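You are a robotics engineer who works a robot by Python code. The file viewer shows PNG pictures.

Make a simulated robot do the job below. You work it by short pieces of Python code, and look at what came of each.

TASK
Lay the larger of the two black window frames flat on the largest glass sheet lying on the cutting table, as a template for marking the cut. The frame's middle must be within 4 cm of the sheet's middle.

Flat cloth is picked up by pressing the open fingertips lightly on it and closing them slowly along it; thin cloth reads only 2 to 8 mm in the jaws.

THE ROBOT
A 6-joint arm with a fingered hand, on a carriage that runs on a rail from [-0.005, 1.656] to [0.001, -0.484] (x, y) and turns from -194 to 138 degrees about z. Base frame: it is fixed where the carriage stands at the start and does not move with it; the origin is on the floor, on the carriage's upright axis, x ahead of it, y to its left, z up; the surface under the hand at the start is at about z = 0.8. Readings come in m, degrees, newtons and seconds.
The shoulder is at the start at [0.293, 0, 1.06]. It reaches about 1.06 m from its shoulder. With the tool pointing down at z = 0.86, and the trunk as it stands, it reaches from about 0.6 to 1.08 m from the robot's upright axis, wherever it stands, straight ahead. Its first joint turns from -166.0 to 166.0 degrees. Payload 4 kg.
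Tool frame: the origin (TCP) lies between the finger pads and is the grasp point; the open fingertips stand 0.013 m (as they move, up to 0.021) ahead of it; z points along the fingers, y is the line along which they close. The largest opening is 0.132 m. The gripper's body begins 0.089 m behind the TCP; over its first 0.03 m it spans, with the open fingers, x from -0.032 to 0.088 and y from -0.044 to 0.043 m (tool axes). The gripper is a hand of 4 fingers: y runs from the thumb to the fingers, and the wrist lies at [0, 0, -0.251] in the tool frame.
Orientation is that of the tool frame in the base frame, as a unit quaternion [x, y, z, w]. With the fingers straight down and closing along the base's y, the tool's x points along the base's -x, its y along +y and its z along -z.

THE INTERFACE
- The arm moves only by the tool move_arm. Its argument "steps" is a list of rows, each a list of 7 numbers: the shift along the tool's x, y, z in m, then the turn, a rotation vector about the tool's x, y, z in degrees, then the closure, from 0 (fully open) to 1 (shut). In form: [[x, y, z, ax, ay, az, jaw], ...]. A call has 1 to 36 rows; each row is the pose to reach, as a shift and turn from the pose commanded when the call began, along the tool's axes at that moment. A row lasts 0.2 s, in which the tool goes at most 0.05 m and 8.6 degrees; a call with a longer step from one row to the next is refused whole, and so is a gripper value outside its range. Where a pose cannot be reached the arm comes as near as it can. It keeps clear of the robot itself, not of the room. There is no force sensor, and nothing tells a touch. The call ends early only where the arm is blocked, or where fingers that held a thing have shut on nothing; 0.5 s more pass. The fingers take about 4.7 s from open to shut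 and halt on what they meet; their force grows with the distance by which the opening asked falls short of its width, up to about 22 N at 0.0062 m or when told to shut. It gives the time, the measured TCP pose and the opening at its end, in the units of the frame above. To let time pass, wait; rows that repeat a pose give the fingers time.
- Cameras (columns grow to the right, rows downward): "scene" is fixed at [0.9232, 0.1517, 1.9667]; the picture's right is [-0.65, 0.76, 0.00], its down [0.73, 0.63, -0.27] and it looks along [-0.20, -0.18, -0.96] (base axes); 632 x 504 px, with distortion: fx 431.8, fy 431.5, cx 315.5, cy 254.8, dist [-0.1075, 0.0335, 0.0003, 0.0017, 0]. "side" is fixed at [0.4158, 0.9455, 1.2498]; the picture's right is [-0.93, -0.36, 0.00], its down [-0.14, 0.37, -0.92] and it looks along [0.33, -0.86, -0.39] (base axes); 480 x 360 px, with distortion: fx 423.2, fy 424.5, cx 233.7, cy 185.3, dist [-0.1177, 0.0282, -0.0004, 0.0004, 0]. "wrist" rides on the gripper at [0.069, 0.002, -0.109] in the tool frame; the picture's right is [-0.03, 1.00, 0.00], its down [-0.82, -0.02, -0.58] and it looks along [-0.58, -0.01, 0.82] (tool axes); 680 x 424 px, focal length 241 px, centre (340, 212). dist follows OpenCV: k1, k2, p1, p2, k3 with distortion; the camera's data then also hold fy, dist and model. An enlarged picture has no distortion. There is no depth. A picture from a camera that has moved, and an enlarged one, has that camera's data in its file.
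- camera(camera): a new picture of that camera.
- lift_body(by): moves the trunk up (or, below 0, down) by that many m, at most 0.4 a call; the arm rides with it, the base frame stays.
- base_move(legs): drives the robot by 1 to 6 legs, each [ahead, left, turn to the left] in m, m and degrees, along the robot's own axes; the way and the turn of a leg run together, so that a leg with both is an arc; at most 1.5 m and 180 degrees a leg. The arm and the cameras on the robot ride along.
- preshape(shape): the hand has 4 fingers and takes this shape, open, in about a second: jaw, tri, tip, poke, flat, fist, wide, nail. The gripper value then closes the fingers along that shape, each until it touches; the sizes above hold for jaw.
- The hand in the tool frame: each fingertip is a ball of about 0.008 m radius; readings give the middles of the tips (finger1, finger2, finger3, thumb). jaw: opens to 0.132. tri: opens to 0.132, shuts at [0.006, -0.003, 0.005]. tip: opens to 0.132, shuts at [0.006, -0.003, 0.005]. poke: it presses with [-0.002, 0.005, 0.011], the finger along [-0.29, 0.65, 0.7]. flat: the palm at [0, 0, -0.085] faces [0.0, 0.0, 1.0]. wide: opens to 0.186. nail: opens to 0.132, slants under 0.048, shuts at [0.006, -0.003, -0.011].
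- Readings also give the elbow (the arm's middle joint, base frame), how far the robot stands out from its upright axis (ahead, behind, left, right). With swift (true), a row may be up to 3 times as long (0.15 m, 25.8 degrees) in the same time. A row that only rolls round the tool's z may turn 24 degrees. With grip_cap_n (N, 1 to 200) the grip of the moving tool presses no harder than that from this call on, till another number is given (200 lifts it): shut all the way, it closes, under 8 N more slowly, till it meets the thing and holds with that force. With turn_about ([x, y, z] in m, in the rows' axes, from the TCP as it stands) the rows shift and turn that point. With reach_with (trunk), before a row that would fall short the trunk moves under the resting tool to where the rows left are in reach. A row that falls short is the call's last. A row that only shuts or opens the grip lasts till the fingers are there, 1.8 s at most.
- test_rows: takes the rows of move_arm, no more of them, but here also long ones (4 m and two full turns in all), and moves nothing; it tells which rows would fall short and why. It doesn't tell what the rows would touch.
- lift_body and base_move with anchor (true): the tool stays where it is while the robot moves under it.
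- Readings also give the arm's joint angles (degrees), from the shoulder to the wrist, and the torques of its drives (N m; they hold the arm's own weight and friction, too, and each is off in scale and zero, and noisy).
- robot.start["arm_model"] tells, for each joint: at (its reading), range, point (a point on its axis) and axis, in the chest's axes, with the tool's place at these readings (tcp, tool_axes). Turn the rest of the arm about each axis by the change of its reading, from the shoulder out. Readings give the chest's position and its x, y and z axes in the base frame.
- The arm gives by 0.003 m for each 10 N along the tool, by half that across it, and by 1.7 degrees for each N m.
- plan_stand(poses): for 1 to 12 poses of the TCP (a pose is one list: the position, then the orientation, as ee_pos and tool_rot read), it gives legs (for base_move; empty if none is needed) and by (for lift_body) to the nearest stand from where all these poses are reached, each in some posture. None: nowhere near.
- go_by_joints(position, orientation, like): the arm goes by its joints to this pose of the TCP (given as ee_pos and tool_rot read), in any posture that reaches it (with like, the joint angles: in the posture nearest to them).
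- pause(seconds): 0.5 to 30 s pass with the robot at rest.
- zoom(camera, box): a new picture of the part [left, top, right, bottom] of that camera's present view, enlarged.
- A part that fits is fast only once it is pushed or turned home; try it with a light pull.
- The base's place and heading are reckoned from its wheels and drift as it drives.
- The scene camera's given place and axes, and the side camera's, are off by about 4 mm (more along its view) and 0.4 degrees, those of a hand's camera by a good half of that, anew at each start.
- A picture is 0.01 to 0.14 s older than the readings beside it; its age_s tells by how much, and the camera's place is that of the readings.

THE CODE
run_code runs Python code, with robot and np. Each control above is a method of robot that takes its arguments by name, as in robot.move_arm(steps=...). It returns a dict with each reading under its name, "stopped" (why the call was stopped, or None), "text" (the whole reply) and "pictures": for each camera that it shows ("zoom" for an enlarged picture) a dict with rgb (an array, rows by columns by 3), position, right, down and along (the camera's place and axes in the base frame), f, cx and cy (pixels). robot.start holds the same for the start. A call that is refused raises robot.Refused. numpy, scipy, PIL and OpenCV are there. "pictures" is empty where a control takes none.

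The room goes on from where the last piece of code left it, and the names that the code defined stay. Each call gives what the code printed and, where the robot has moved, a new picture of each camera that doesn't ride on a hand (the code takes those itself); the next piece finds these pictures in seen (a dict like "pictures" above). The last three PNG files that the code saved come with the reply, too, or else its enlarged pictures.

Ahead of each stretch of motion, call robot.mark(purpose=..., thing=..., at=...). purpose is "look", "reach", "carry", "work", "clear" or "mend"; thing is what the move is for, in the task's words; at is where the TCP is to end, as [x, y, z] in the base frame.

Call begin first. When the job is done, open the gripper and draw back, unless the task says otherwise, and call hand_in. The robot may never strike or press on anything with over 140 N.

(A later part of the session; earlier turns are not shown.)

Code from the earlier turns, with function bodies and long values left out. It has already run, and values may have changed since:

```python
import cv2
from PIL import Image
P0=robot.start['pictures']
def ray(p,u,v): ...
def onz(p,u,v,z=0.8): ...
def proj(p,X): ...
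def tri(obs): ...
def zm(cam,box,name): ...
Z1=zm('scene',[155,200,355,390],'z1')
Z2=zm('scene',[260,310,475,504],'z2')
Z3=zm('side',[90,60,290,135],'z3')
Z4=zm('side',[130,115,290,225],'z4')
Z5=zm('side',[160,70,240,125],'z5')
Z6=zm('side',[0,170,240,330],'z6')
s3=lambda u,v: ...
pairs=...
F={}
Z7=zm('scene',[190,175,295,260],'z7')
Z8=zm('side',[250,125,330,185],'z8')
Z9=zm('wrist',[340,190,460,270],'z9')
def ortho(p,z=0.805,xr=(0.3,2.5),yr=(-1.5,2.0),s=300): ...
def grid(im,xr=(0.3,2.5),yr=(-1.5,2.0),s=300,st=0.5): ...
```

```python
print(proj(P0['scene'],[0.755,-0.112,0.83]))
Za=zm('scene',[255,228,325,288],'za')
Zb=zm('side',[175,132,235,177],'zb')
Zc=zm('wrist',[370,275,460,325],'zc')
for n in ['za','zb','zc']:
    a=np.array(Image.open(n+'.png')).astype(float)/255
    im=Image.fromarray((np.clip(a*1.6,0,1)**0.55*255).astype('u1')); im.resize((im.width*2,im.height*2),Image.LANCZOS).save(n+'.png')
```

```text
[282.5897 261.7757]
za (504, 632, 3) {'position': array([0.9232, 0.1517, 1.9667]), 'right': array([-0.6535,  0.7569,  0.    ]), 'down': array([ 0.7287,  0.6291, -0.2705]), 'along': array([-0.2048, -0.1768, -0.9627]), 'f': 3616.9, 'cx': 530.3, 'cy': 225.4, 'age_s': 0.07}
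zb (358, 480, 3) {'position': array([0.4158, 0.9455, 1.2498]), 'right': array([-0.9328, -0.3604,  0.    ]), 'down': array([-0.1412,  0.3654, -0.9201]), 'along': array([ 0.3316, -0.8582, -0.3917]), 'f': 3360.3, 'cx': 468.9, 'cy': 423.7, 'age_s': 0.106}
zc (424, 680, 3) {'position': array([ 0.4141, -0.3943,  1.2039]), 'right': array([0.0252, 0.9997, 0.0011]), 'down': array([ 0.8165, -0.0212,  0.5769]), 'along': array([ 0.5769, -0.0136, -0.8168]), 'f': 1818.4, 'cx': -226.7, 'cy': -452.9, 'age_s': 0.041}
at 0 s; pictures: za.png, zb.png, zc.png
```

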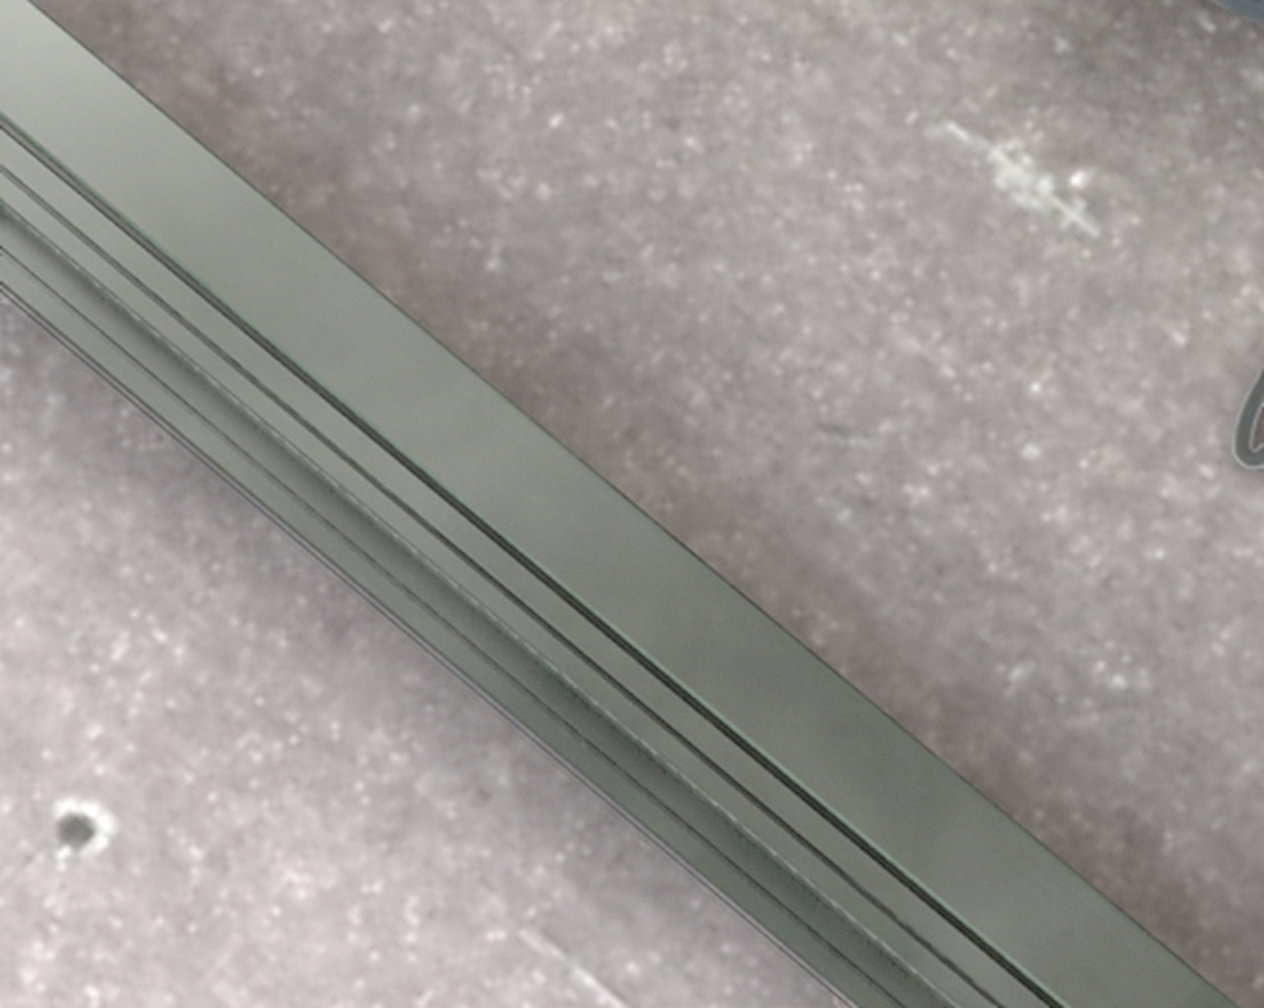

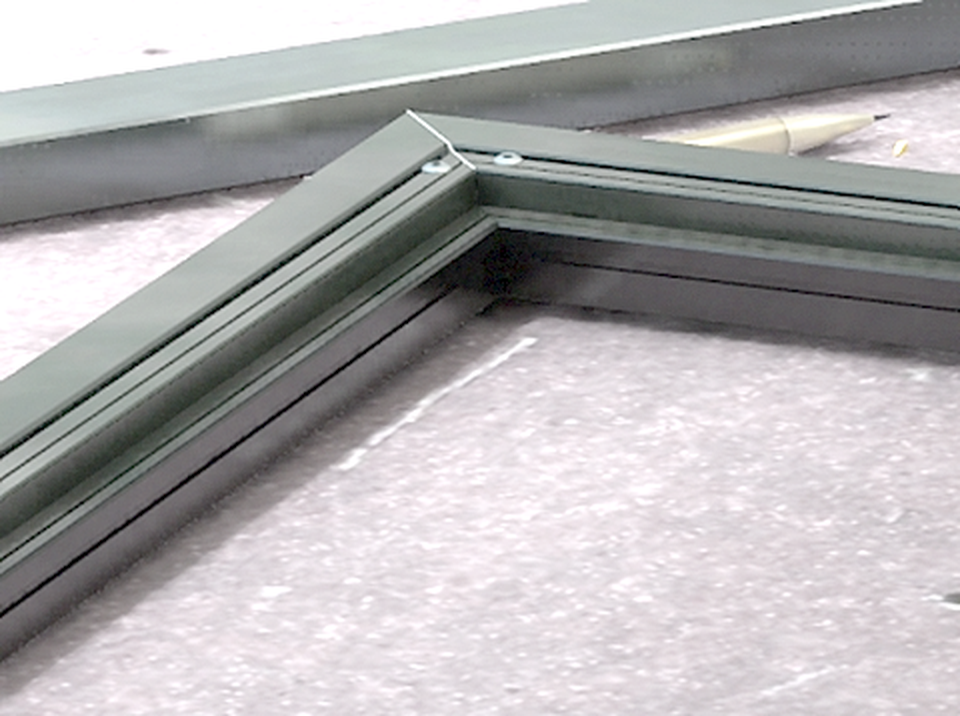

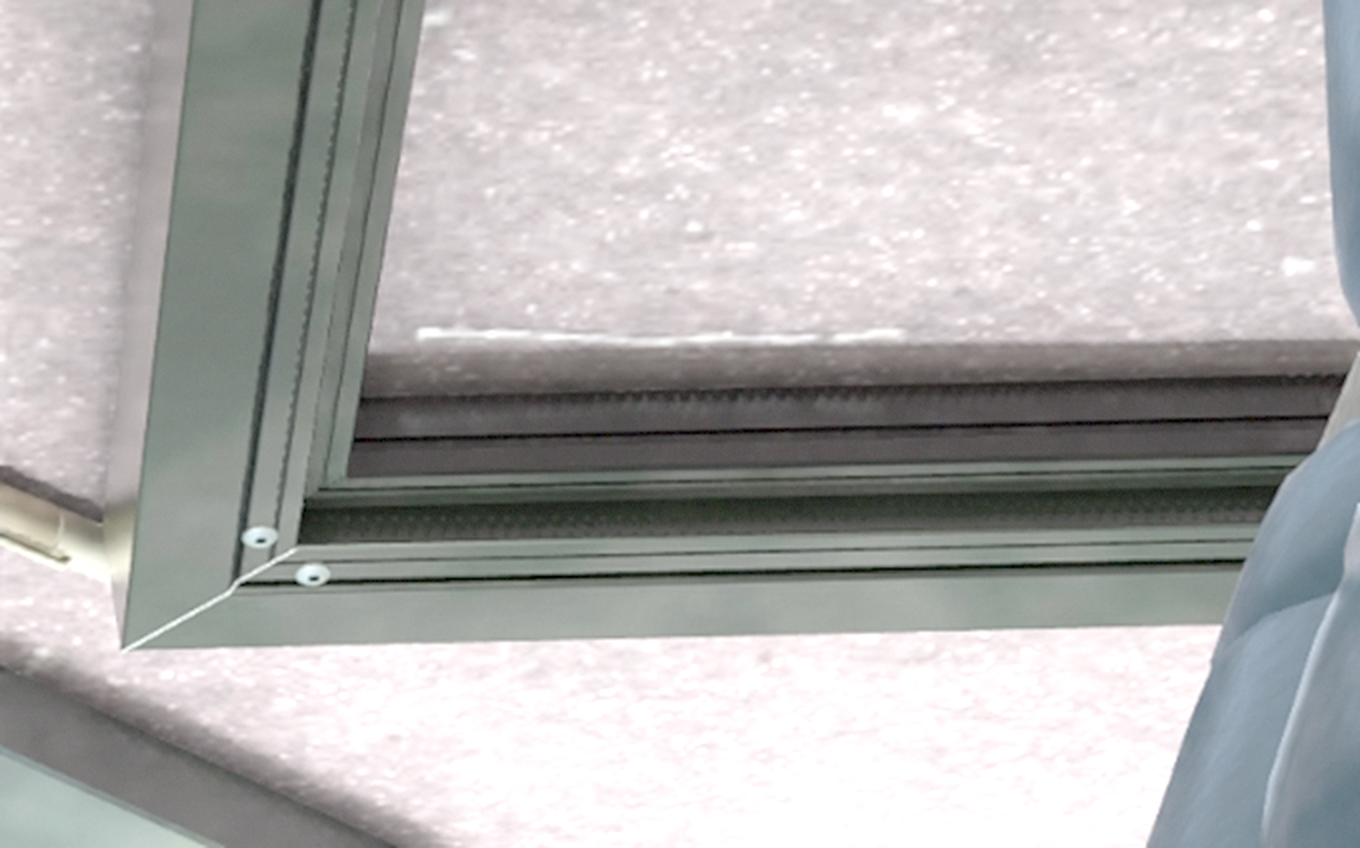

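```python
s2=lambda u,v:((u+.5)/2-.5,(v+.5)/2-.5)
for a,b in [((407,110),(123,651)),((475,169),(298,547)),((498,226),(347,477)),((533,340),(420,333)),((345,467),(902,332))]:
    print(tri([(Zb,*s2(*a)),(Zc,*s2(*b))]))
print('hole',tri([(Z9,*s2(1214,712)),(Za,*s2(76,830))]),tri([(Z9,*s2(1214,712)),(Z4,*s3(948,536))]))
print('D',tri([(Z9,*s2(541,480)),(Z7,*s2(572,463))]),tri([(Z9,*s2(541,480)),(Z8,*s2(375,279))]))
print('bar outer',onz(Za,*s2(600,473),0.831),'top inner',onz(Za,*s2(500,622),0.830),'ledge',onz(Za,*s2(450,660),0.821))
print('A bottom',onz(Z4,*s3(997,847),0.805),onz(Z4,*s3(997,847),0.804))
from scipy.spatial.transform import Rotation as Rot
Rdown=Rot.from_quat([0,1,0,0])
def RY(yaw): return Rot.from_euler('z',yaw,degrees=True)*Rdown
G=[np.array([0.7298,0.1773]),np.array([0.7504,0.4949]),np.array([1.0978,0.1538])]
gc=(G[1]+G[2])/2;print('glass c',gc,np.degrees(np.arctan2(*(G[2]-G[0])[::-1])),np.degrees(np.arctan2(*(G[1]-G[0])[::-1])))
fc=sum(F.values())/4;print('frame c',fc)
poses=[[0.754,-0.1125,0.82,*RY(-89.7).as_quat()],[0.754,-0.1125,0.95,*RY(-89.7).as_quat()],[0.916,0.203,0.82,*RY(-3.7).as_quat()],[0.916,0.203,0.98,*RY(-3.7).as_quat()]]
print(robot.plan_stand(poses=[list(map(float,p)) for p in poses])['text'])
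```

```text
(array([ 1.0213, -0.3058,  0.8318]), [np.float64(0.00018423542487166865), np.float64(0.00018423542487188457)])
(array([ 0.9921, -0.2769,  0.8304]), [np.float64(0.00031910661035358396), np.float64(0.0003191066103537202)])
(array([ 0.9832, -0.2678,  0.8222]), [np.float64(0.0008241462855408049), np.float64(0.0008241462855407772)])
(array([ 0.9689, -0.253 ,  0.8035]), [np.float64(0.0006475510147838893), np.float64(0.000647551014783711)])
(array([ 0.9706, -0.1677,  0.804 ]), [np.float64(0.00046741462361960385), np.float64(0.00046741462361932467)])
hole (array([ 0.8319, -0.1439,  0.8036]), [np.float64(0.0018811704149509288), np.float64(0.001881170414951024)]) (array([ 0.8331, -0.1451,  0.8032]), [np.float64(0.0003793490284189805), np.float64(0.00037934902841889556)])
D (array([ 0.7361, -0.3053,  0.8315]), [np.float64(0.0018438884366861902), np.float64(0.0018438884366860178)]) (array([ 0.7369, -0.3068,  0.8316]), [np.float64(0.00030536046369832574), np.float64(0.0003053604636984438)])
bar outer [ 0.7335 -0.1113  0.831 ] top inner [ 0.7626 -0.1071  0.83  ] ledge [ 0.7714 -0.1111  0.821 ]
A bottom [0.734  0.0759 0.805 ] [0.7347 0.0739 0.804 ]
glass c [0.9241 0.3244] -3.6538723867180285 86.28891040442697
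frame c [ 0.8754 -0.1113  0.8314]
legs: [[-0.0002, 0.0779, 0.0]]
by: 0.0
at 0 s; pictures: scene, side
```

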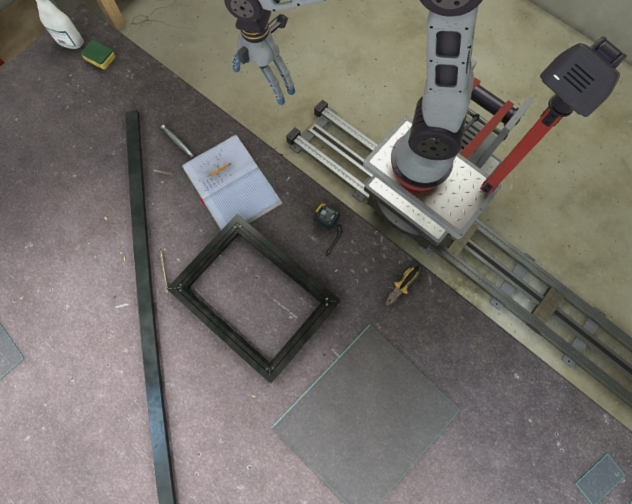

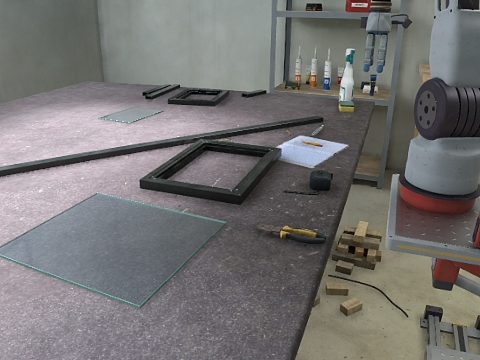

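```python
cmd={'p':np.array(robot.start['ee_pos']),'R':Rdown,'j':0.0}
def torows(pl):
    rows=[]
    for p,R,j in pl:
        d=cmd['R'].inv().apply(np.array(p)-cmd['p']);r=(cmd['R'].inv()*R).as_rotvec(degrees=True)
        rows.append([float(v) for v in (*d,*r,j)])
    return rows
pl=[([0.62,-0.16,1.09],RY(0),0),([0.754,-0.113,0.92],RY(-89.7),0),([0.754,-0.113,0.818],RY(-89.7),0),([0.754,-0.113,0.90],RY(-89.7),0),([0.916,0.203,0.90],RY(-3.7),0),([0.916,0.203,0.82],RY(-3.7),0),([0.916,0.203,0.98],RY(-3.7),0)]
print(robot.test_rows(steps=torows(pl))['text'])
W0=P0['wrist']
def wcam(p,R):
    Rd=R*Rdown.inv();q=dict(W0)
    q['position']=np.array(p)+Rd.apply(W0['position']-np.array(robot.start['ee_pos']))
    for k in('right','down','along'):q[k]=Rd.apply(W0[k])
    return q
base=np.maximum(ortho(P0['scene']),ortho(P0['side']))
for i,(p,yaw) in enumerate([([0.60,-0.16,1.093],0),([0.62,-0.19,1.093],10)]):
    o=ortho(wcam(p,RY(yaw)));m=base.sum(-1)>0
    o[m]=base[m];Image.fromarray(grid(o)).save('cov%d.png'%i)
```

```text
every row is in reach
fingertips at the last pose, as now bent (base frame): [[0.903, 0.278, 0.975], [0.939, 0.275, 0.975], [0.929, 0.127, 0.975], [0.893, 0.13, 0.975]]
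at 0 s; pictures: scene, side, cov0.png, cov1.png
```

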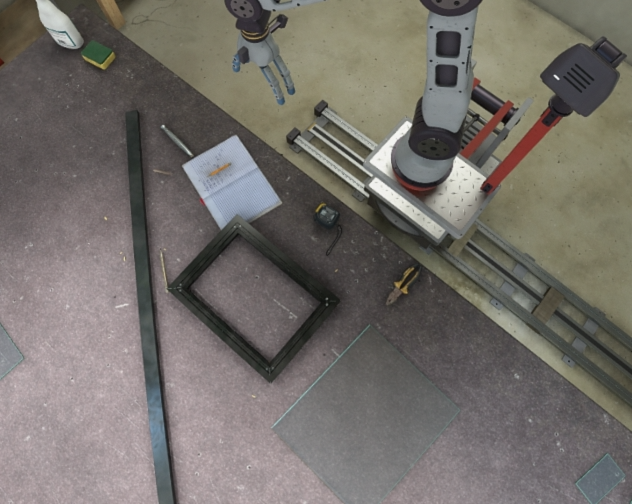

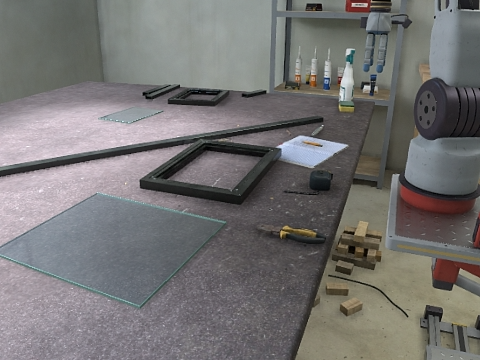

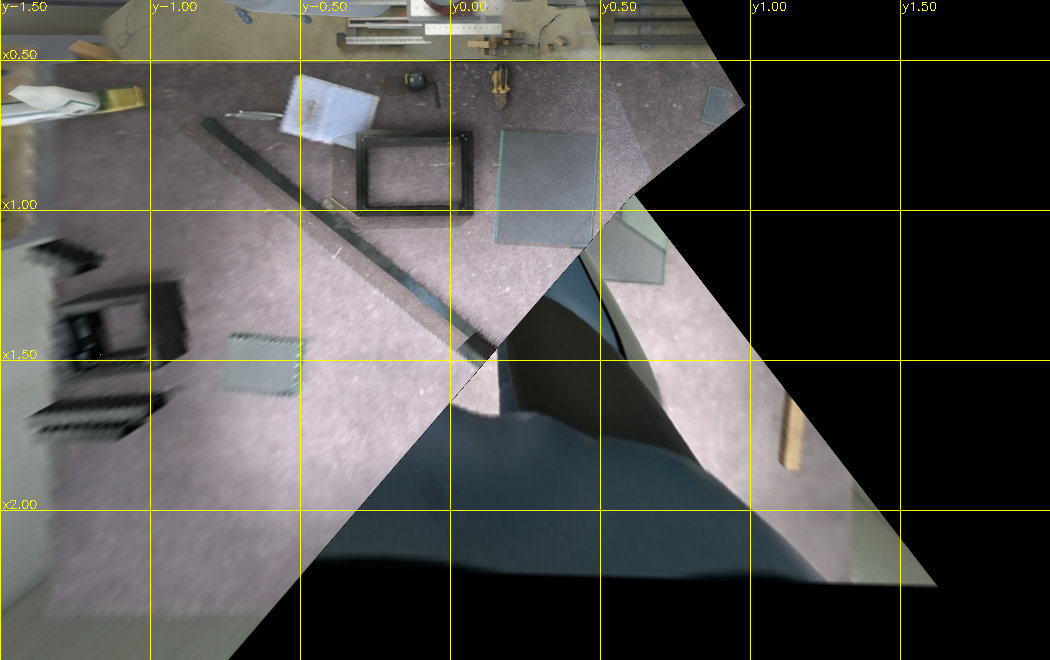

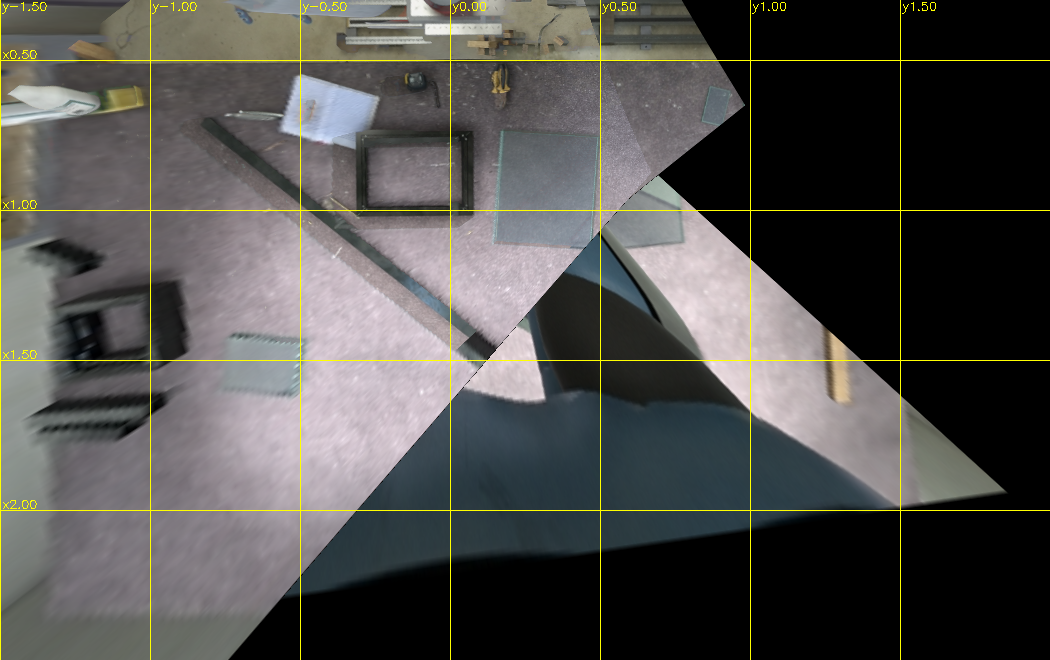

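```python
from scipy.spatial.transform import Slerp
def ease(t): return t*t*(3-2*t)
def send(pl,**kw):
    r=robot.move_arm(steps=torows(pl),**kw)
    cmd['p'],cmd['R'],cmd['j']=np.array(pl[-1][0],float),pl[-1][1],pl[-1][2]
    print(r['text']);print('stopped',r['stopped']);return r
def seg(p1,R1,j1,n,start=None,e=ease):
    p0,R0,j0=start or (cmd['p'],cmd['R'],cmd['j'])
    p0=np.array(p0,float);p1=np.array(p1,float);rv=(R0.inv()*R1).as_rotvec()
    return [(p0+(p1-p0)*e(i/n),R0*Rot.from_rotvec(rv*e(i/n)),j0+(j1-j0)*i/n) for i in range(1,n+1)]
def wr(name='wrist'):
    p=robot.camera(camera='wrist')['pictures']['wrist']
    Image.fromarray(p['rgb']).resize((1360,848),Image.LANCZOS).save(name+'.png');return p
robot.mark(purpose='reach',thing='the larger black window frame',at=[0.754,-0.113,0.818])
r=send(seg([0.65,-0.19,1.09],RY(7),0.2,9))
W1=wr()
o=ortho(W1);m=base.sum(-1)>0;o[m]=base[m];Image.fromarray(grid(o)).save('cov.png')
```

```text
t: 2.3
ee_pos: [0.6506, -0.1892, 1.0907]
tool_rot: [-0.061, 0.998, 0.0, 0.001]
opening: 0.1013
shape: jaw
fingertips: [[0.0181, 0.06, 0.0053], [-0.0185, 0.0603, 0.0047], [-0.0176, -0.0595, 0.0048], [0.0189, -0.0606, 0.0056]]
joint angles: [28.0, 1.8, 0.0, 116.2, 0.1, 62.0, -125.1]
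joint torques: [0.53, -9.37, -0.07, -8.49, 0.11, -0.16, -0.1]
elbow: [0.3406, -0.0237, 1.4865]
joints allow a turn about the tool's z of: [290.0, -40.0]
trunk travel left (down, up): [-0.375, 0.253]
robot x, y, heading: [-0.0012, 0.0011, -0.1]
stands out: [0.709, 0.3, 1.886, 0.714]
chest position: [0.2932, 0.0004, 1.0595]
chest axes: [[1.0, 0.0, 0.0], [0.0, 1.0, 0.0], [0.0, 0.0, 1.0]]
stopped None
at 2 s; pictures: scene, side, wrist.png, cov.png
```

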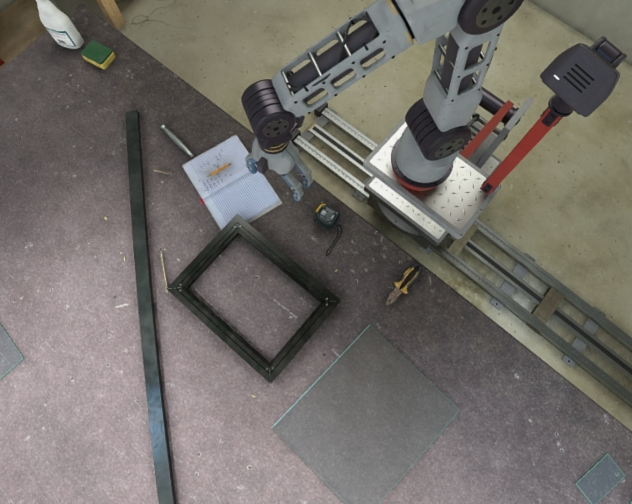

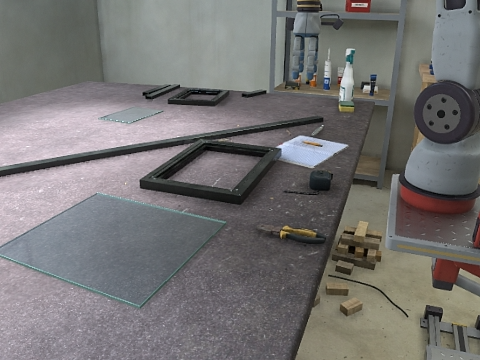

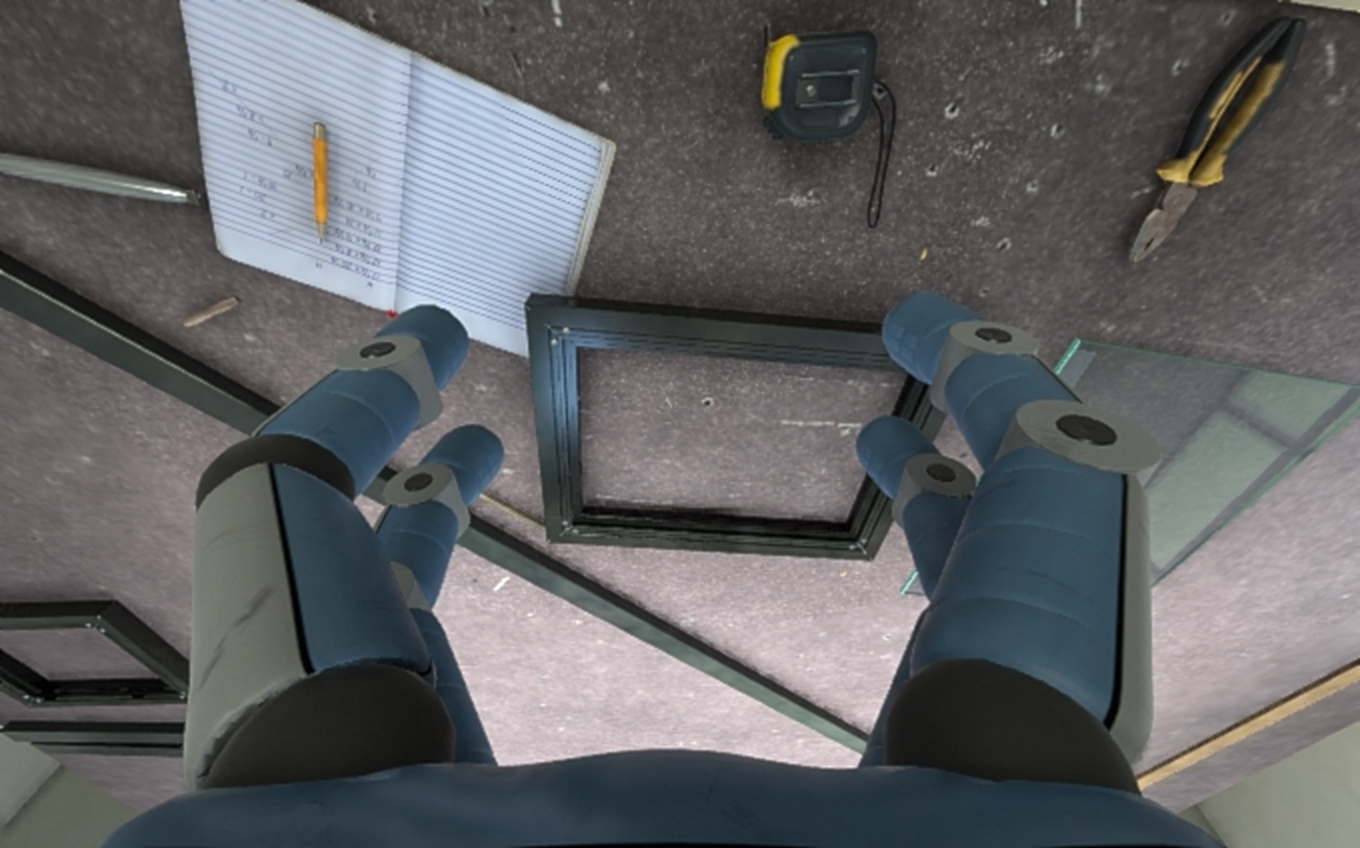

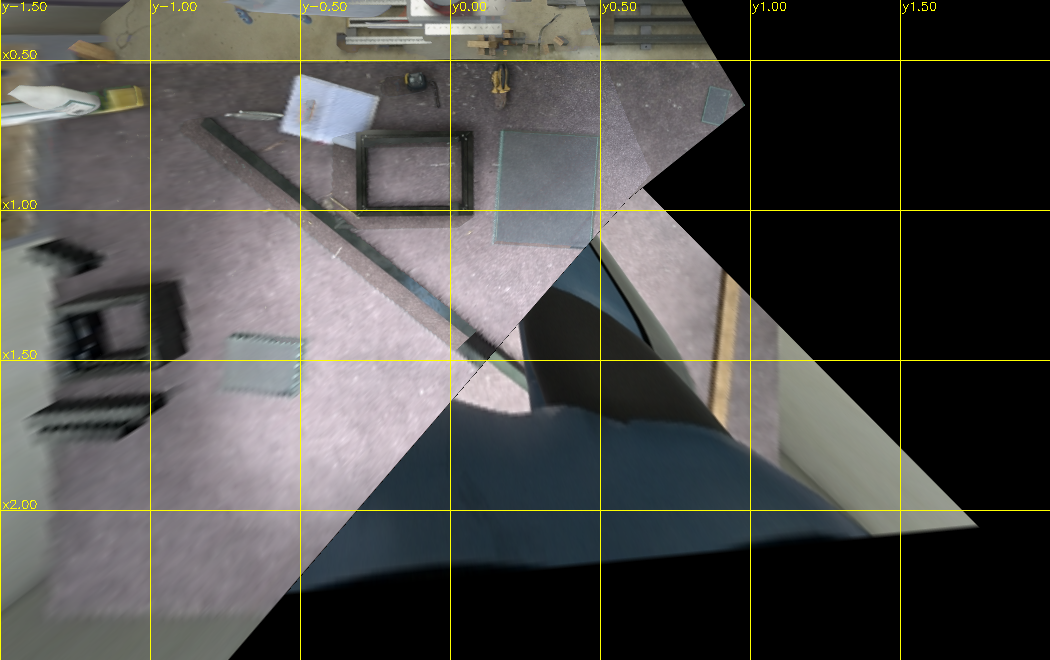

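```python
Zd=zm('wrist',[245,130,485,290],'zd')
for nm,X in [('hole',[0.833,-0.145,0.803]),('D',[0.7369,-0.3068,0.8316]),('C',[1.0213,-0.3058,0.8318]),('B',F['B'])]: print(nm,proj(Zd,X)*2+.5)
im=Image.open('zd.png'); im.resize((im.width*2,im.height*2),Image.LANCZOS).save('zd.png')
print('far frame',[onz(W1,*s2(*q),0.828) for q in [(116,601),(22,703)]])
def trap(t,a=0.25):
    v=1/(1-a)
    return v*t*t/(2*a) if t<a else (1-v*(1-t)**2/(2*a) if t>1-a else v*(t-a/2))
r=send(seg([0.754,-0.114,0.885],RY(-89.8),0.42,16,e=trap))
W2=wr()
```

```text
zd (424, 680, 3) {'position': array([ 0.5811, -0.1968,  1.1997]), 'right': array([-0.0976,  0.9953,  0.0003]), 'down': array([0.8127, 0.0795, 0.5772]), 'along': array([ 0.5744,  0.0566, -0.8166]), 'f': 637.8, 'cx': 273.8, 'cy': 217.3, 'age_s': 0.018}
hole [620.7353 380.6264]
D [133.3761 120.7538]
C [194.7297 753.8974]
B [1070.4376  797.5862]
far frame [array([ 1.1871, -0.8608,  0.828 ]), array([ 1.4875, -1.1654,  0.828 ])]
t: 6.0
ee_pos: [0.7523, -0.1145, 0.8859]
tool_rot: [0.706, 0.708, 0.0, 0.0]
opening: 0.0764
shape: jaw
fingertips: [[0.0176, 0.0455, 0.0054], [-0.0179, 0.0463, 0.0051], [-0.0178, -0.0458, 0.0052], [0.0176, -0.0459, 0.0054]]
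joint angles: [14.0, 26.5, 0.0, 118.3, -0.1, 35.2, -14.2]
joint torques: [0.28, -15.06, -0.12, -6.1, 0.18, -0.12, -0.09]
elbow: [0.5109, -0.0546, 1.4231]
joints allow a turn about the tool's z of: [180.0, -150.0]
trunk travel left (down, up): [-0.375, 0.253]
robot x, y, heading: [-0.0012, 0.0011, -0.1]
stands out: [0.825, 0.3, 1.886, 0.714]
chest position: [0.2932, 0.0004, 1.0595]
chest axes: [[1.0, 0.0, 0.0], [0.0, 1.0, 0.0], [0.0, 0.0, 1.0]]
stopped None
at 6 s; pictures: scene, side, zd.png, wrist.png
```

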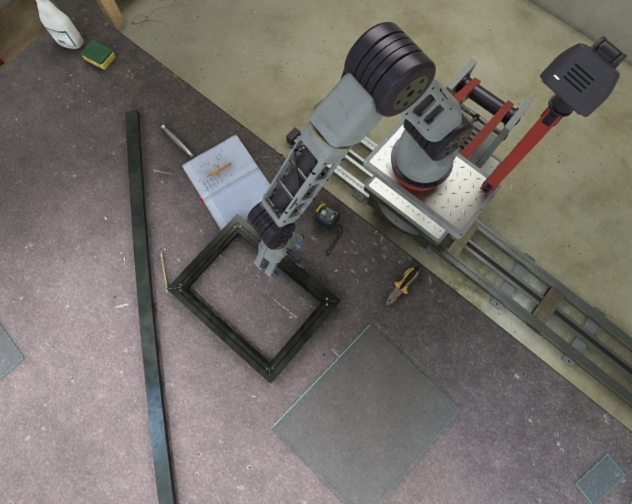

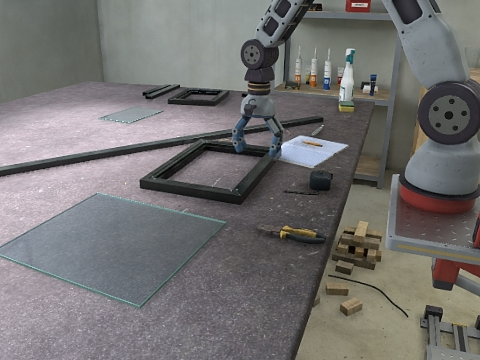

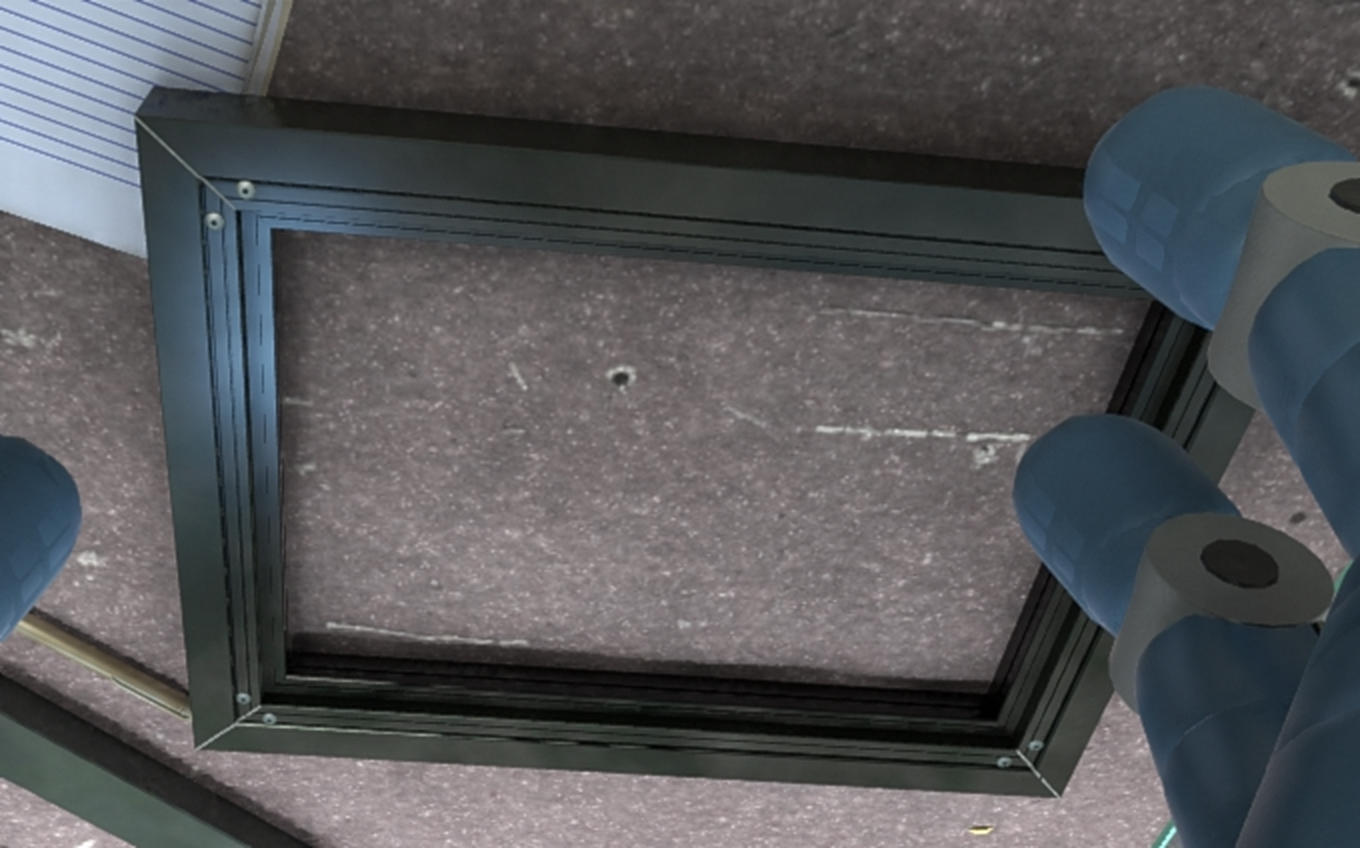

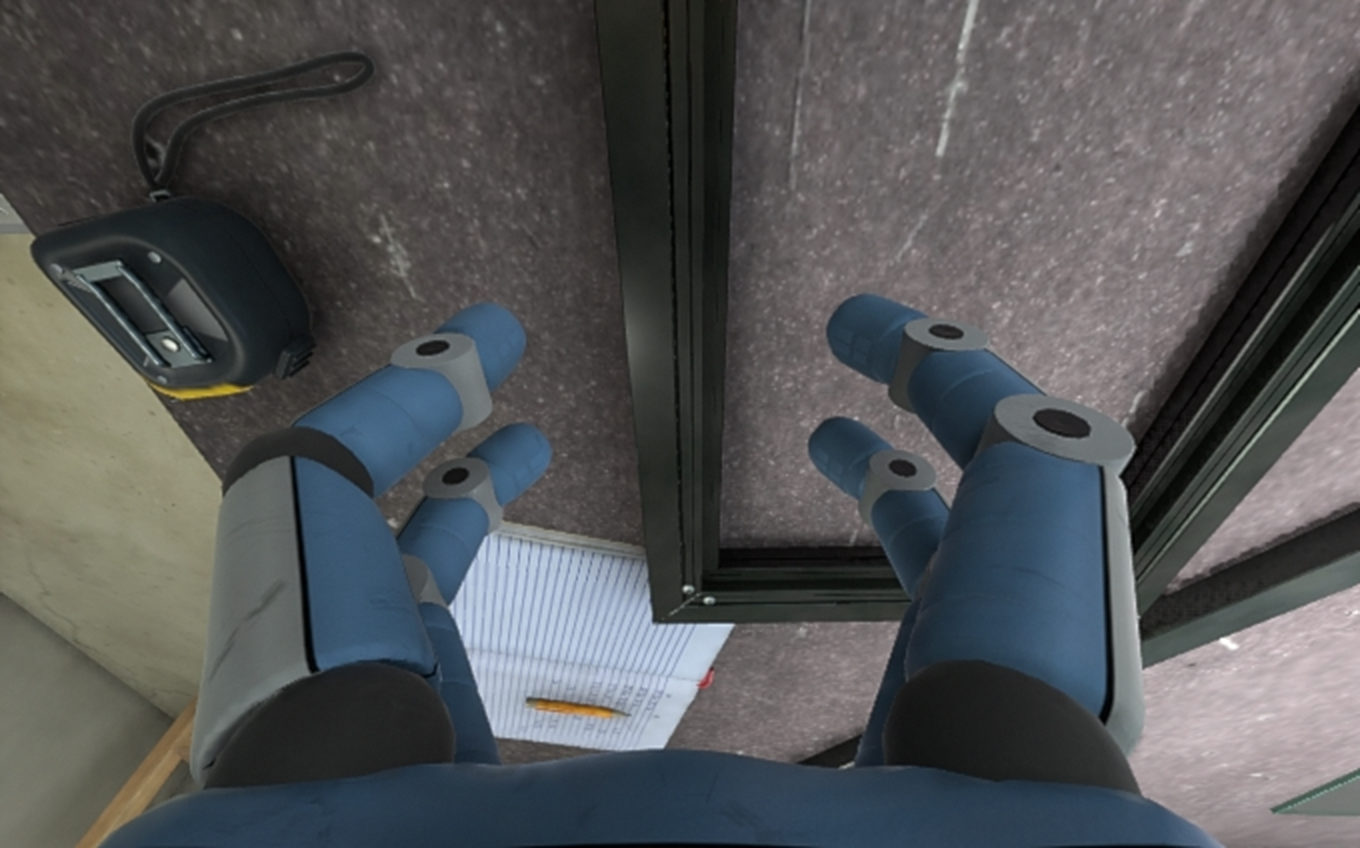

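```python
print('scratch end',tri([(W2,*s2(940,156)),(Zd,*s2(817,429))]),tri([(W2,*s2(940,156)),(Z1,369,259)]),tri([(W2,*s2(940,156)),(Z4,*s3(815,609))]))
print('hole',tri([(Z9,*s2(1214,712)),(Zd,*s2(621,378))]))
print('D',tri([(W2,*s2(653,623)),(Zd,*s2(135,116)),(Z9,*s2(541,480))]))
print('screw',tri([(W2,*s2(688,590)),(Zd,*s2(246,189)),(Z9,*s2(697,558))]))
print('C',tri([(Zd,*s2(195,749)),(Zc,*s2(123,651))]))
print('B',onz(Zd,*s2(1060,797),0.827))
for q in [(595,0),(625,320),(653,623)]:print('outer',onz(W2,*s2(*q),0.829))
for q in [(737,0),(727,300),(719,548)]:print('inner',onz(W2,*s2(*q),0.819))
# table height by plane sweep between wrist pictures
Ze=zm('wrist',[370,0,610,150],'ze')
for name,other in [('Zd',Zd),('Z1',Z1)]:
  for z in np.arange(0.794,0.812,0.002):
    kw=dict(z=z,xr=(0.79,0.92),yr=(-0.10,-0.04),s=1500)
    a=cv2.cvtColor(ortho(Ze,**kw),cv2.COLOR_RGB2GRAY).astype('f4');b=cv2.cvtColor(ortho(other,**kw),cv2.COLOR_RGB2GRAY).astype('f4')
    hp=lambda a:cv2.GaussianBlur(a,(0,0),1)-cv2.GaussianBlur(a,(0,0),6)
    m=cv2.matchTemplate(hp(b),hp(a)[15:-15,15:-15],cv2.TM_CCOEFF_NORMED);_,mx,_,l=cv2.minMaxLoc(m)
    print(name,round(z,3),round(mx,2),'dx',round((l[1]-15)/1.5,1),'dy',round((l[0]-15)/1.5,1))
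```

```text
scratch end (array([ 0.845 , -0.0691,  0.8064]), [np.float64(8.44458044652312e-05), np.float64(8.444580446508527e-05)]) (array([ 0.8452, -0.0679,  0.8051]), [np.float64(0.0012846958278898471), np.float64(0.001284695827889782)]) (array([ 0.8477, -0.0693,  0.8029]), [np.float64(0.0010444400003644858), np.float64(0.0010444400003647792)])
hole (array([ 0.8313, -0.1456,  0.8048]), [np.float64(0.000664173137614045), np.float64(0.0006641731376139226)])
D (array([ 0.7351, -0.3064,  0.8325]), [np.float64(0.001038475630357802), np.float64(0.00041884895164581514), np.float64(0.0013481636599551804)])
screw (array([ 0.7557, -0.2742,  0.8329]), [np.float64(0.0006307749486148332), np.float64(0.0006769359857783782), np.float64(0.0012547511665071745)])
C (array([ 1.018 , -0.3058,  0.833 ]), [np.float64(0.0009596198927453677), np.float64(0.0009596198927454191)])
B [1.0184 0.0765 0.827 ]
outer [ 0.7335 -0.0286  0.829 ]
outer [ 0.7337 -0.1175  0.829 ]
outer [ 0.7339 -0.3107  0.829 ]
inner [ 0.7716 -0.0283  0.819 ]
inner [ 0.7719 -0.1144  0.819 ]
inner [ 0.7727 -0.2559  0.819 ]
ze (424, 680, 3) {'position': array([ 0.7554, -0.0468,  0.9959]), 'right': array([ 0.9998, -0.0195,  0.0008]), 'down': array([-0.0164, -0.8157,  0.5782]), 'along': array([-0.0106, -0.5781, -0.8159]), 'f': 680.3, 'cx': -84.0, 'cy': 599.3, 'age_s': 0.027}
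Zd 0.794 0.87 dx 2.7 dy 4.7
Zd 0.796 0.92 dx 2.0 dy 4.0
Zd 0.798 0.92 dx 2.0 dy 3.3
Zd 0.8 0.95 dx 1.3 dy 2.7
Zd 0.802 0.97 dx 0.7 dy 1.3
Zd 0.804 0.99 dx 0.7 dy 0.7
Zd 0.806 0.96 dx 0.0 dy 0.0
Zd 0.808 0.96 dx 0.0 dy -1.3
Zd 0.81 0.94 dx -0.7 dy -2.0
Zd 0.812 0.89 dx -0.7 dy -3.3
Z1 0.794 0.74 dx -6.0 dy 2.7
Z1 0.796 0.79 dx -4.7 dy 2.7
Z1 0.798 0.86 dx -4.0 dy 2.7
Z1 0.8 0.9 dx -2.7 dy 2.7
Z1 0.802 0.93 dx -2.0 dy 3.3
Z1 0.804 0.98 dx -0.7 dy 3.3
Z1 0.806 0.98 dx 0.7 dy 3.3
Z1 0.808 0.93 dx 2.0 dy 3.3
Z1 0.81 0.87 dx 2.7 dy 3.3
Z1 0.812 0.81 dx 4.0 dy 4.0
at 6 s; pictures: ze.png
```

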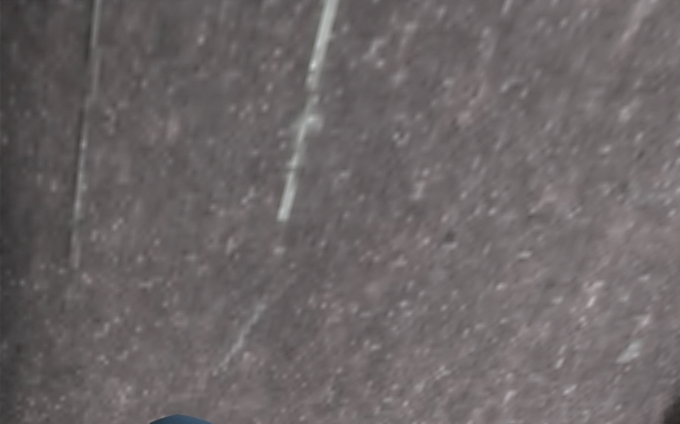

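```python
gp=np.array([0.7535,-0.115,0.8195]);Rg=RY(-89.8)
robot.mark(purpose='reach',thing='the larger black window frame',at=gp.tolist())
pl=seg(gp,Rg,0.55,6)+[(gp,Rg,1.0)]
r=send(pl)
rg=r
W3=wr()
Zf=zm('side',[130,105,310,225],'zf')
im=Image.open('zf.png'); im.resize((im.width*3,im.height*3),Image.LANCZOS).save('zf.png')
```

```text
t: 9.2
ee_pos: [0.7538, -0.1164, 0.8176]
tool_rot: [0.706, 0.708, 0.0, 0.0]
opening: 0.0349
shape: jaw
fingertips: [[0.0178, 0.0232, 0.0044], [-0.0181, 0.0231, 0.004], [-0.0179, -0.0247, 0.0054], [0.0179, -0.0251, 0.0053]]
joint angles: [14.1, 34.1, 0.0, 119.3, 0.0, 26.7, -14.4]
joint torques: [0.11, -17.25, -0.1, -5.4, 0.11, -0.19, -0.09]
elbow: [0.5555, -0.0628, 1.3893]
joints allow a turn about the tool's z of: [180.0, -160.0]
trunk travel left (down, up): [-0.375, 0.253]
robot x, y, heading: [-0.0012, 0.0011, -0.1]
stands out: [0.815, 0.3, 1.886, 0.714]
chest position: [0.2932, 0.0004, 1.0595]
chest axes: [[1.0, 0.0, 0.0], [0.0, 1.0, 0.0], [0.0, 0.0, 1.0]]
stopped None
zf (358, 480, 3) {'position': array([0.4158, 0.9455, 1.2498]), 'right': array([-0.9328, -0.3604,  0.    ]), 'down': array([-0.1412,  0.3654, -0.9201]), 'along': array([ 0.3316, -0.8582, -0.3917]), 'f': 1117.5, 'cx': 276.9, 'cy': 233.3, 'age_s': 0.089}
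at 9 s; pictures: scene, side, wrist.png, zf.png
```

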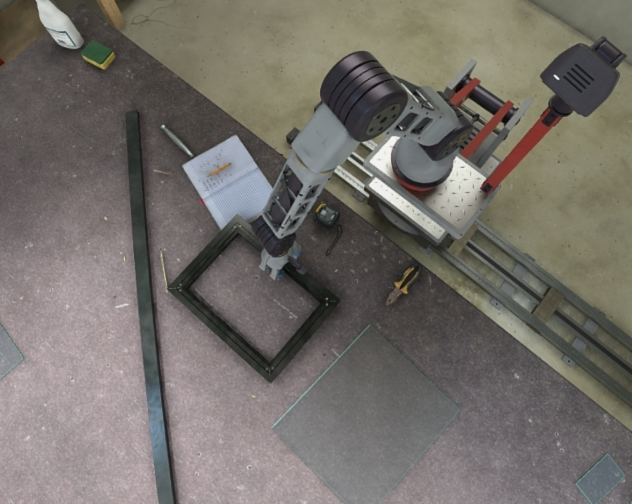

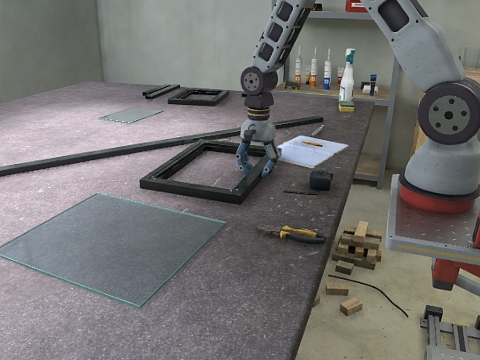

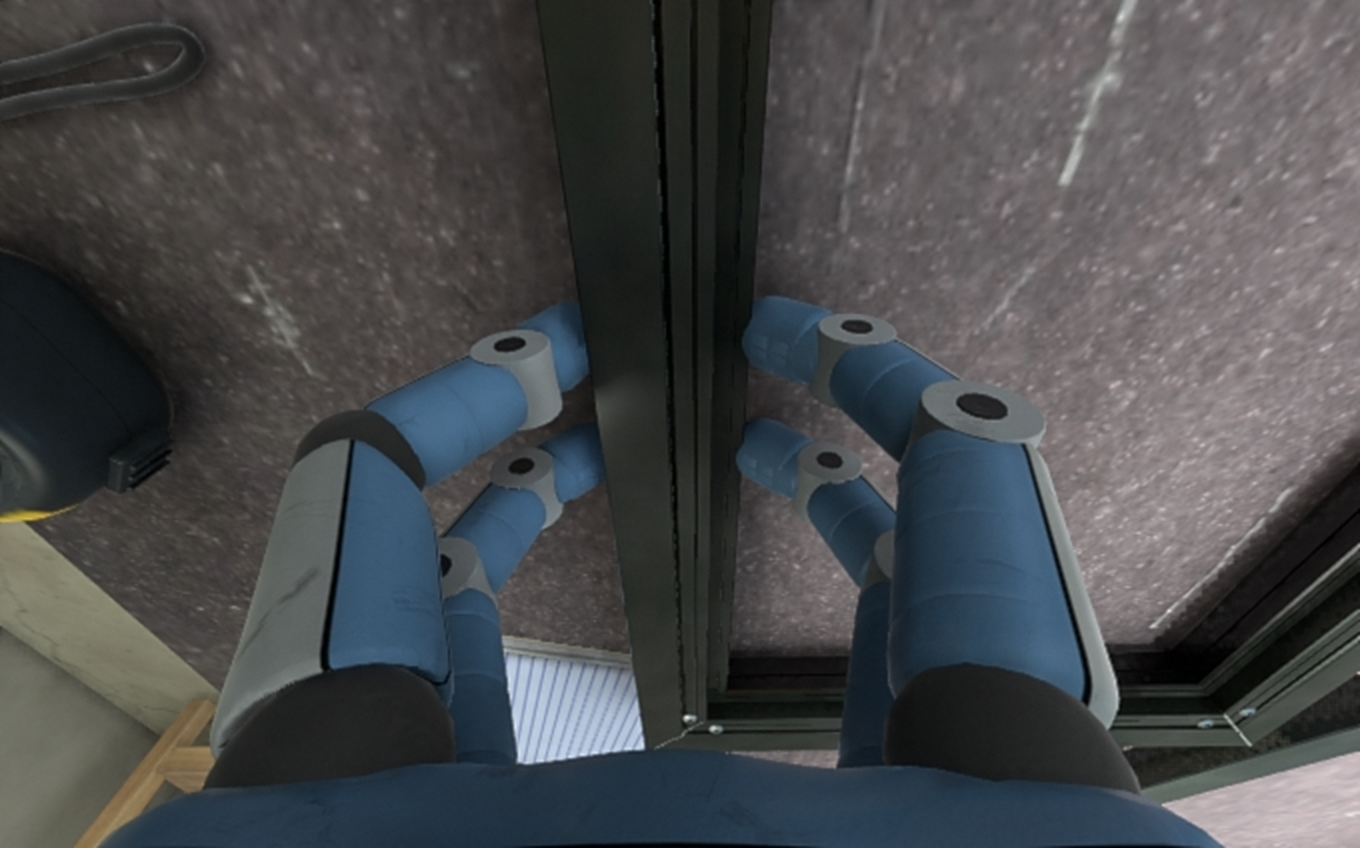

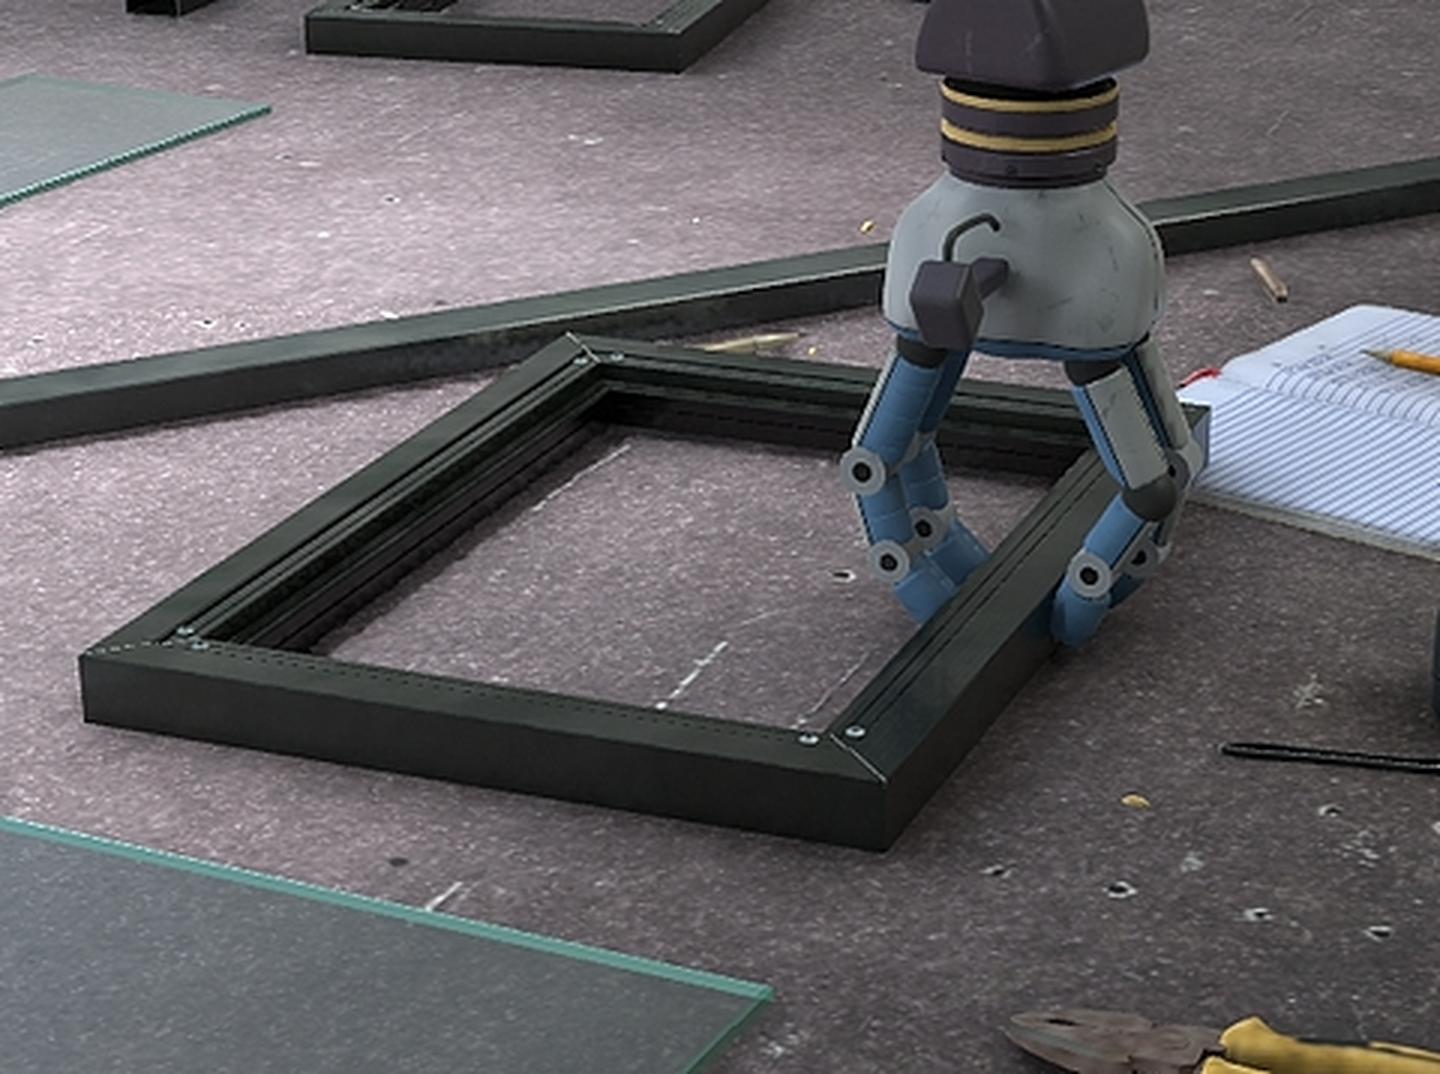

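```python
robot.mark(purpose='carry',thing='the larger black window frame',at=[0.916,0.202,0.823])
r=send(seg(gp+[0,0,0.04],Rg,1.0,7))
W4=wr()
Zg=zm('side',[130,105,310,225],'zg')
im=Image.open('zg.png'); im.resize((im.width*3,im.height*3),Image.LANCZOS).save('zg.png')
```

```text
t: 11.3
ee_pos: [0.754, -0.1154, 0.8594]
tool_rot: [0.706, 0.708, 0.0, -0.001]
opening: 0.0347
shape: jaw
fingertips: [[0.0184, 0.0257, 0.0057], [-0.0176, 0.0245, 0.0059], [-0.0171, -0.0232, 0.0031], [0.0173, -0.0223, 0.0035]]
joint angles: [14.2, 29.3, 0.0, 118.9, 0.2, 31.9, -14.6]
joint torques: [0.21, -18.86, -0.14, -8.25, 0.23, -0.67, -0.04]
elbow: [0.5271, -0.0604, 1.4076]
joints allow a turn about the tool's z of: [180.0, -150.0]
trunk travel left (down, up): [-0.375, 0.253]
robot x, y, heading: [-0.0012, 0.0011, -0.1]
stands out: [0.815, 0.3, 1.886, 0.714]
chest position: [0.2933, 0.0004, 1.0595]
chest axes: [[1.0, 0.0, -0.0001], [0.0, 1.0, 0.0], [0.0001, 0.0, 1.0]]
stopped None
zg (358, 480, 3) {'position': array([0.4158, 0.9455, 1.2498]), 'right': array([-0.9328, -0.3604,  0.    ]), 'down': array([-0.1412,  0.3654, -0.9201]), 'along': array([ 0.3316, -0.8582, -0.3917]), 'f': 1117.5, 'cx': 276.9, 'cy': 233.3, 'age_s': 0.082}
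at 11 s; pictures: scene, side, wrist.png, zg.png
```

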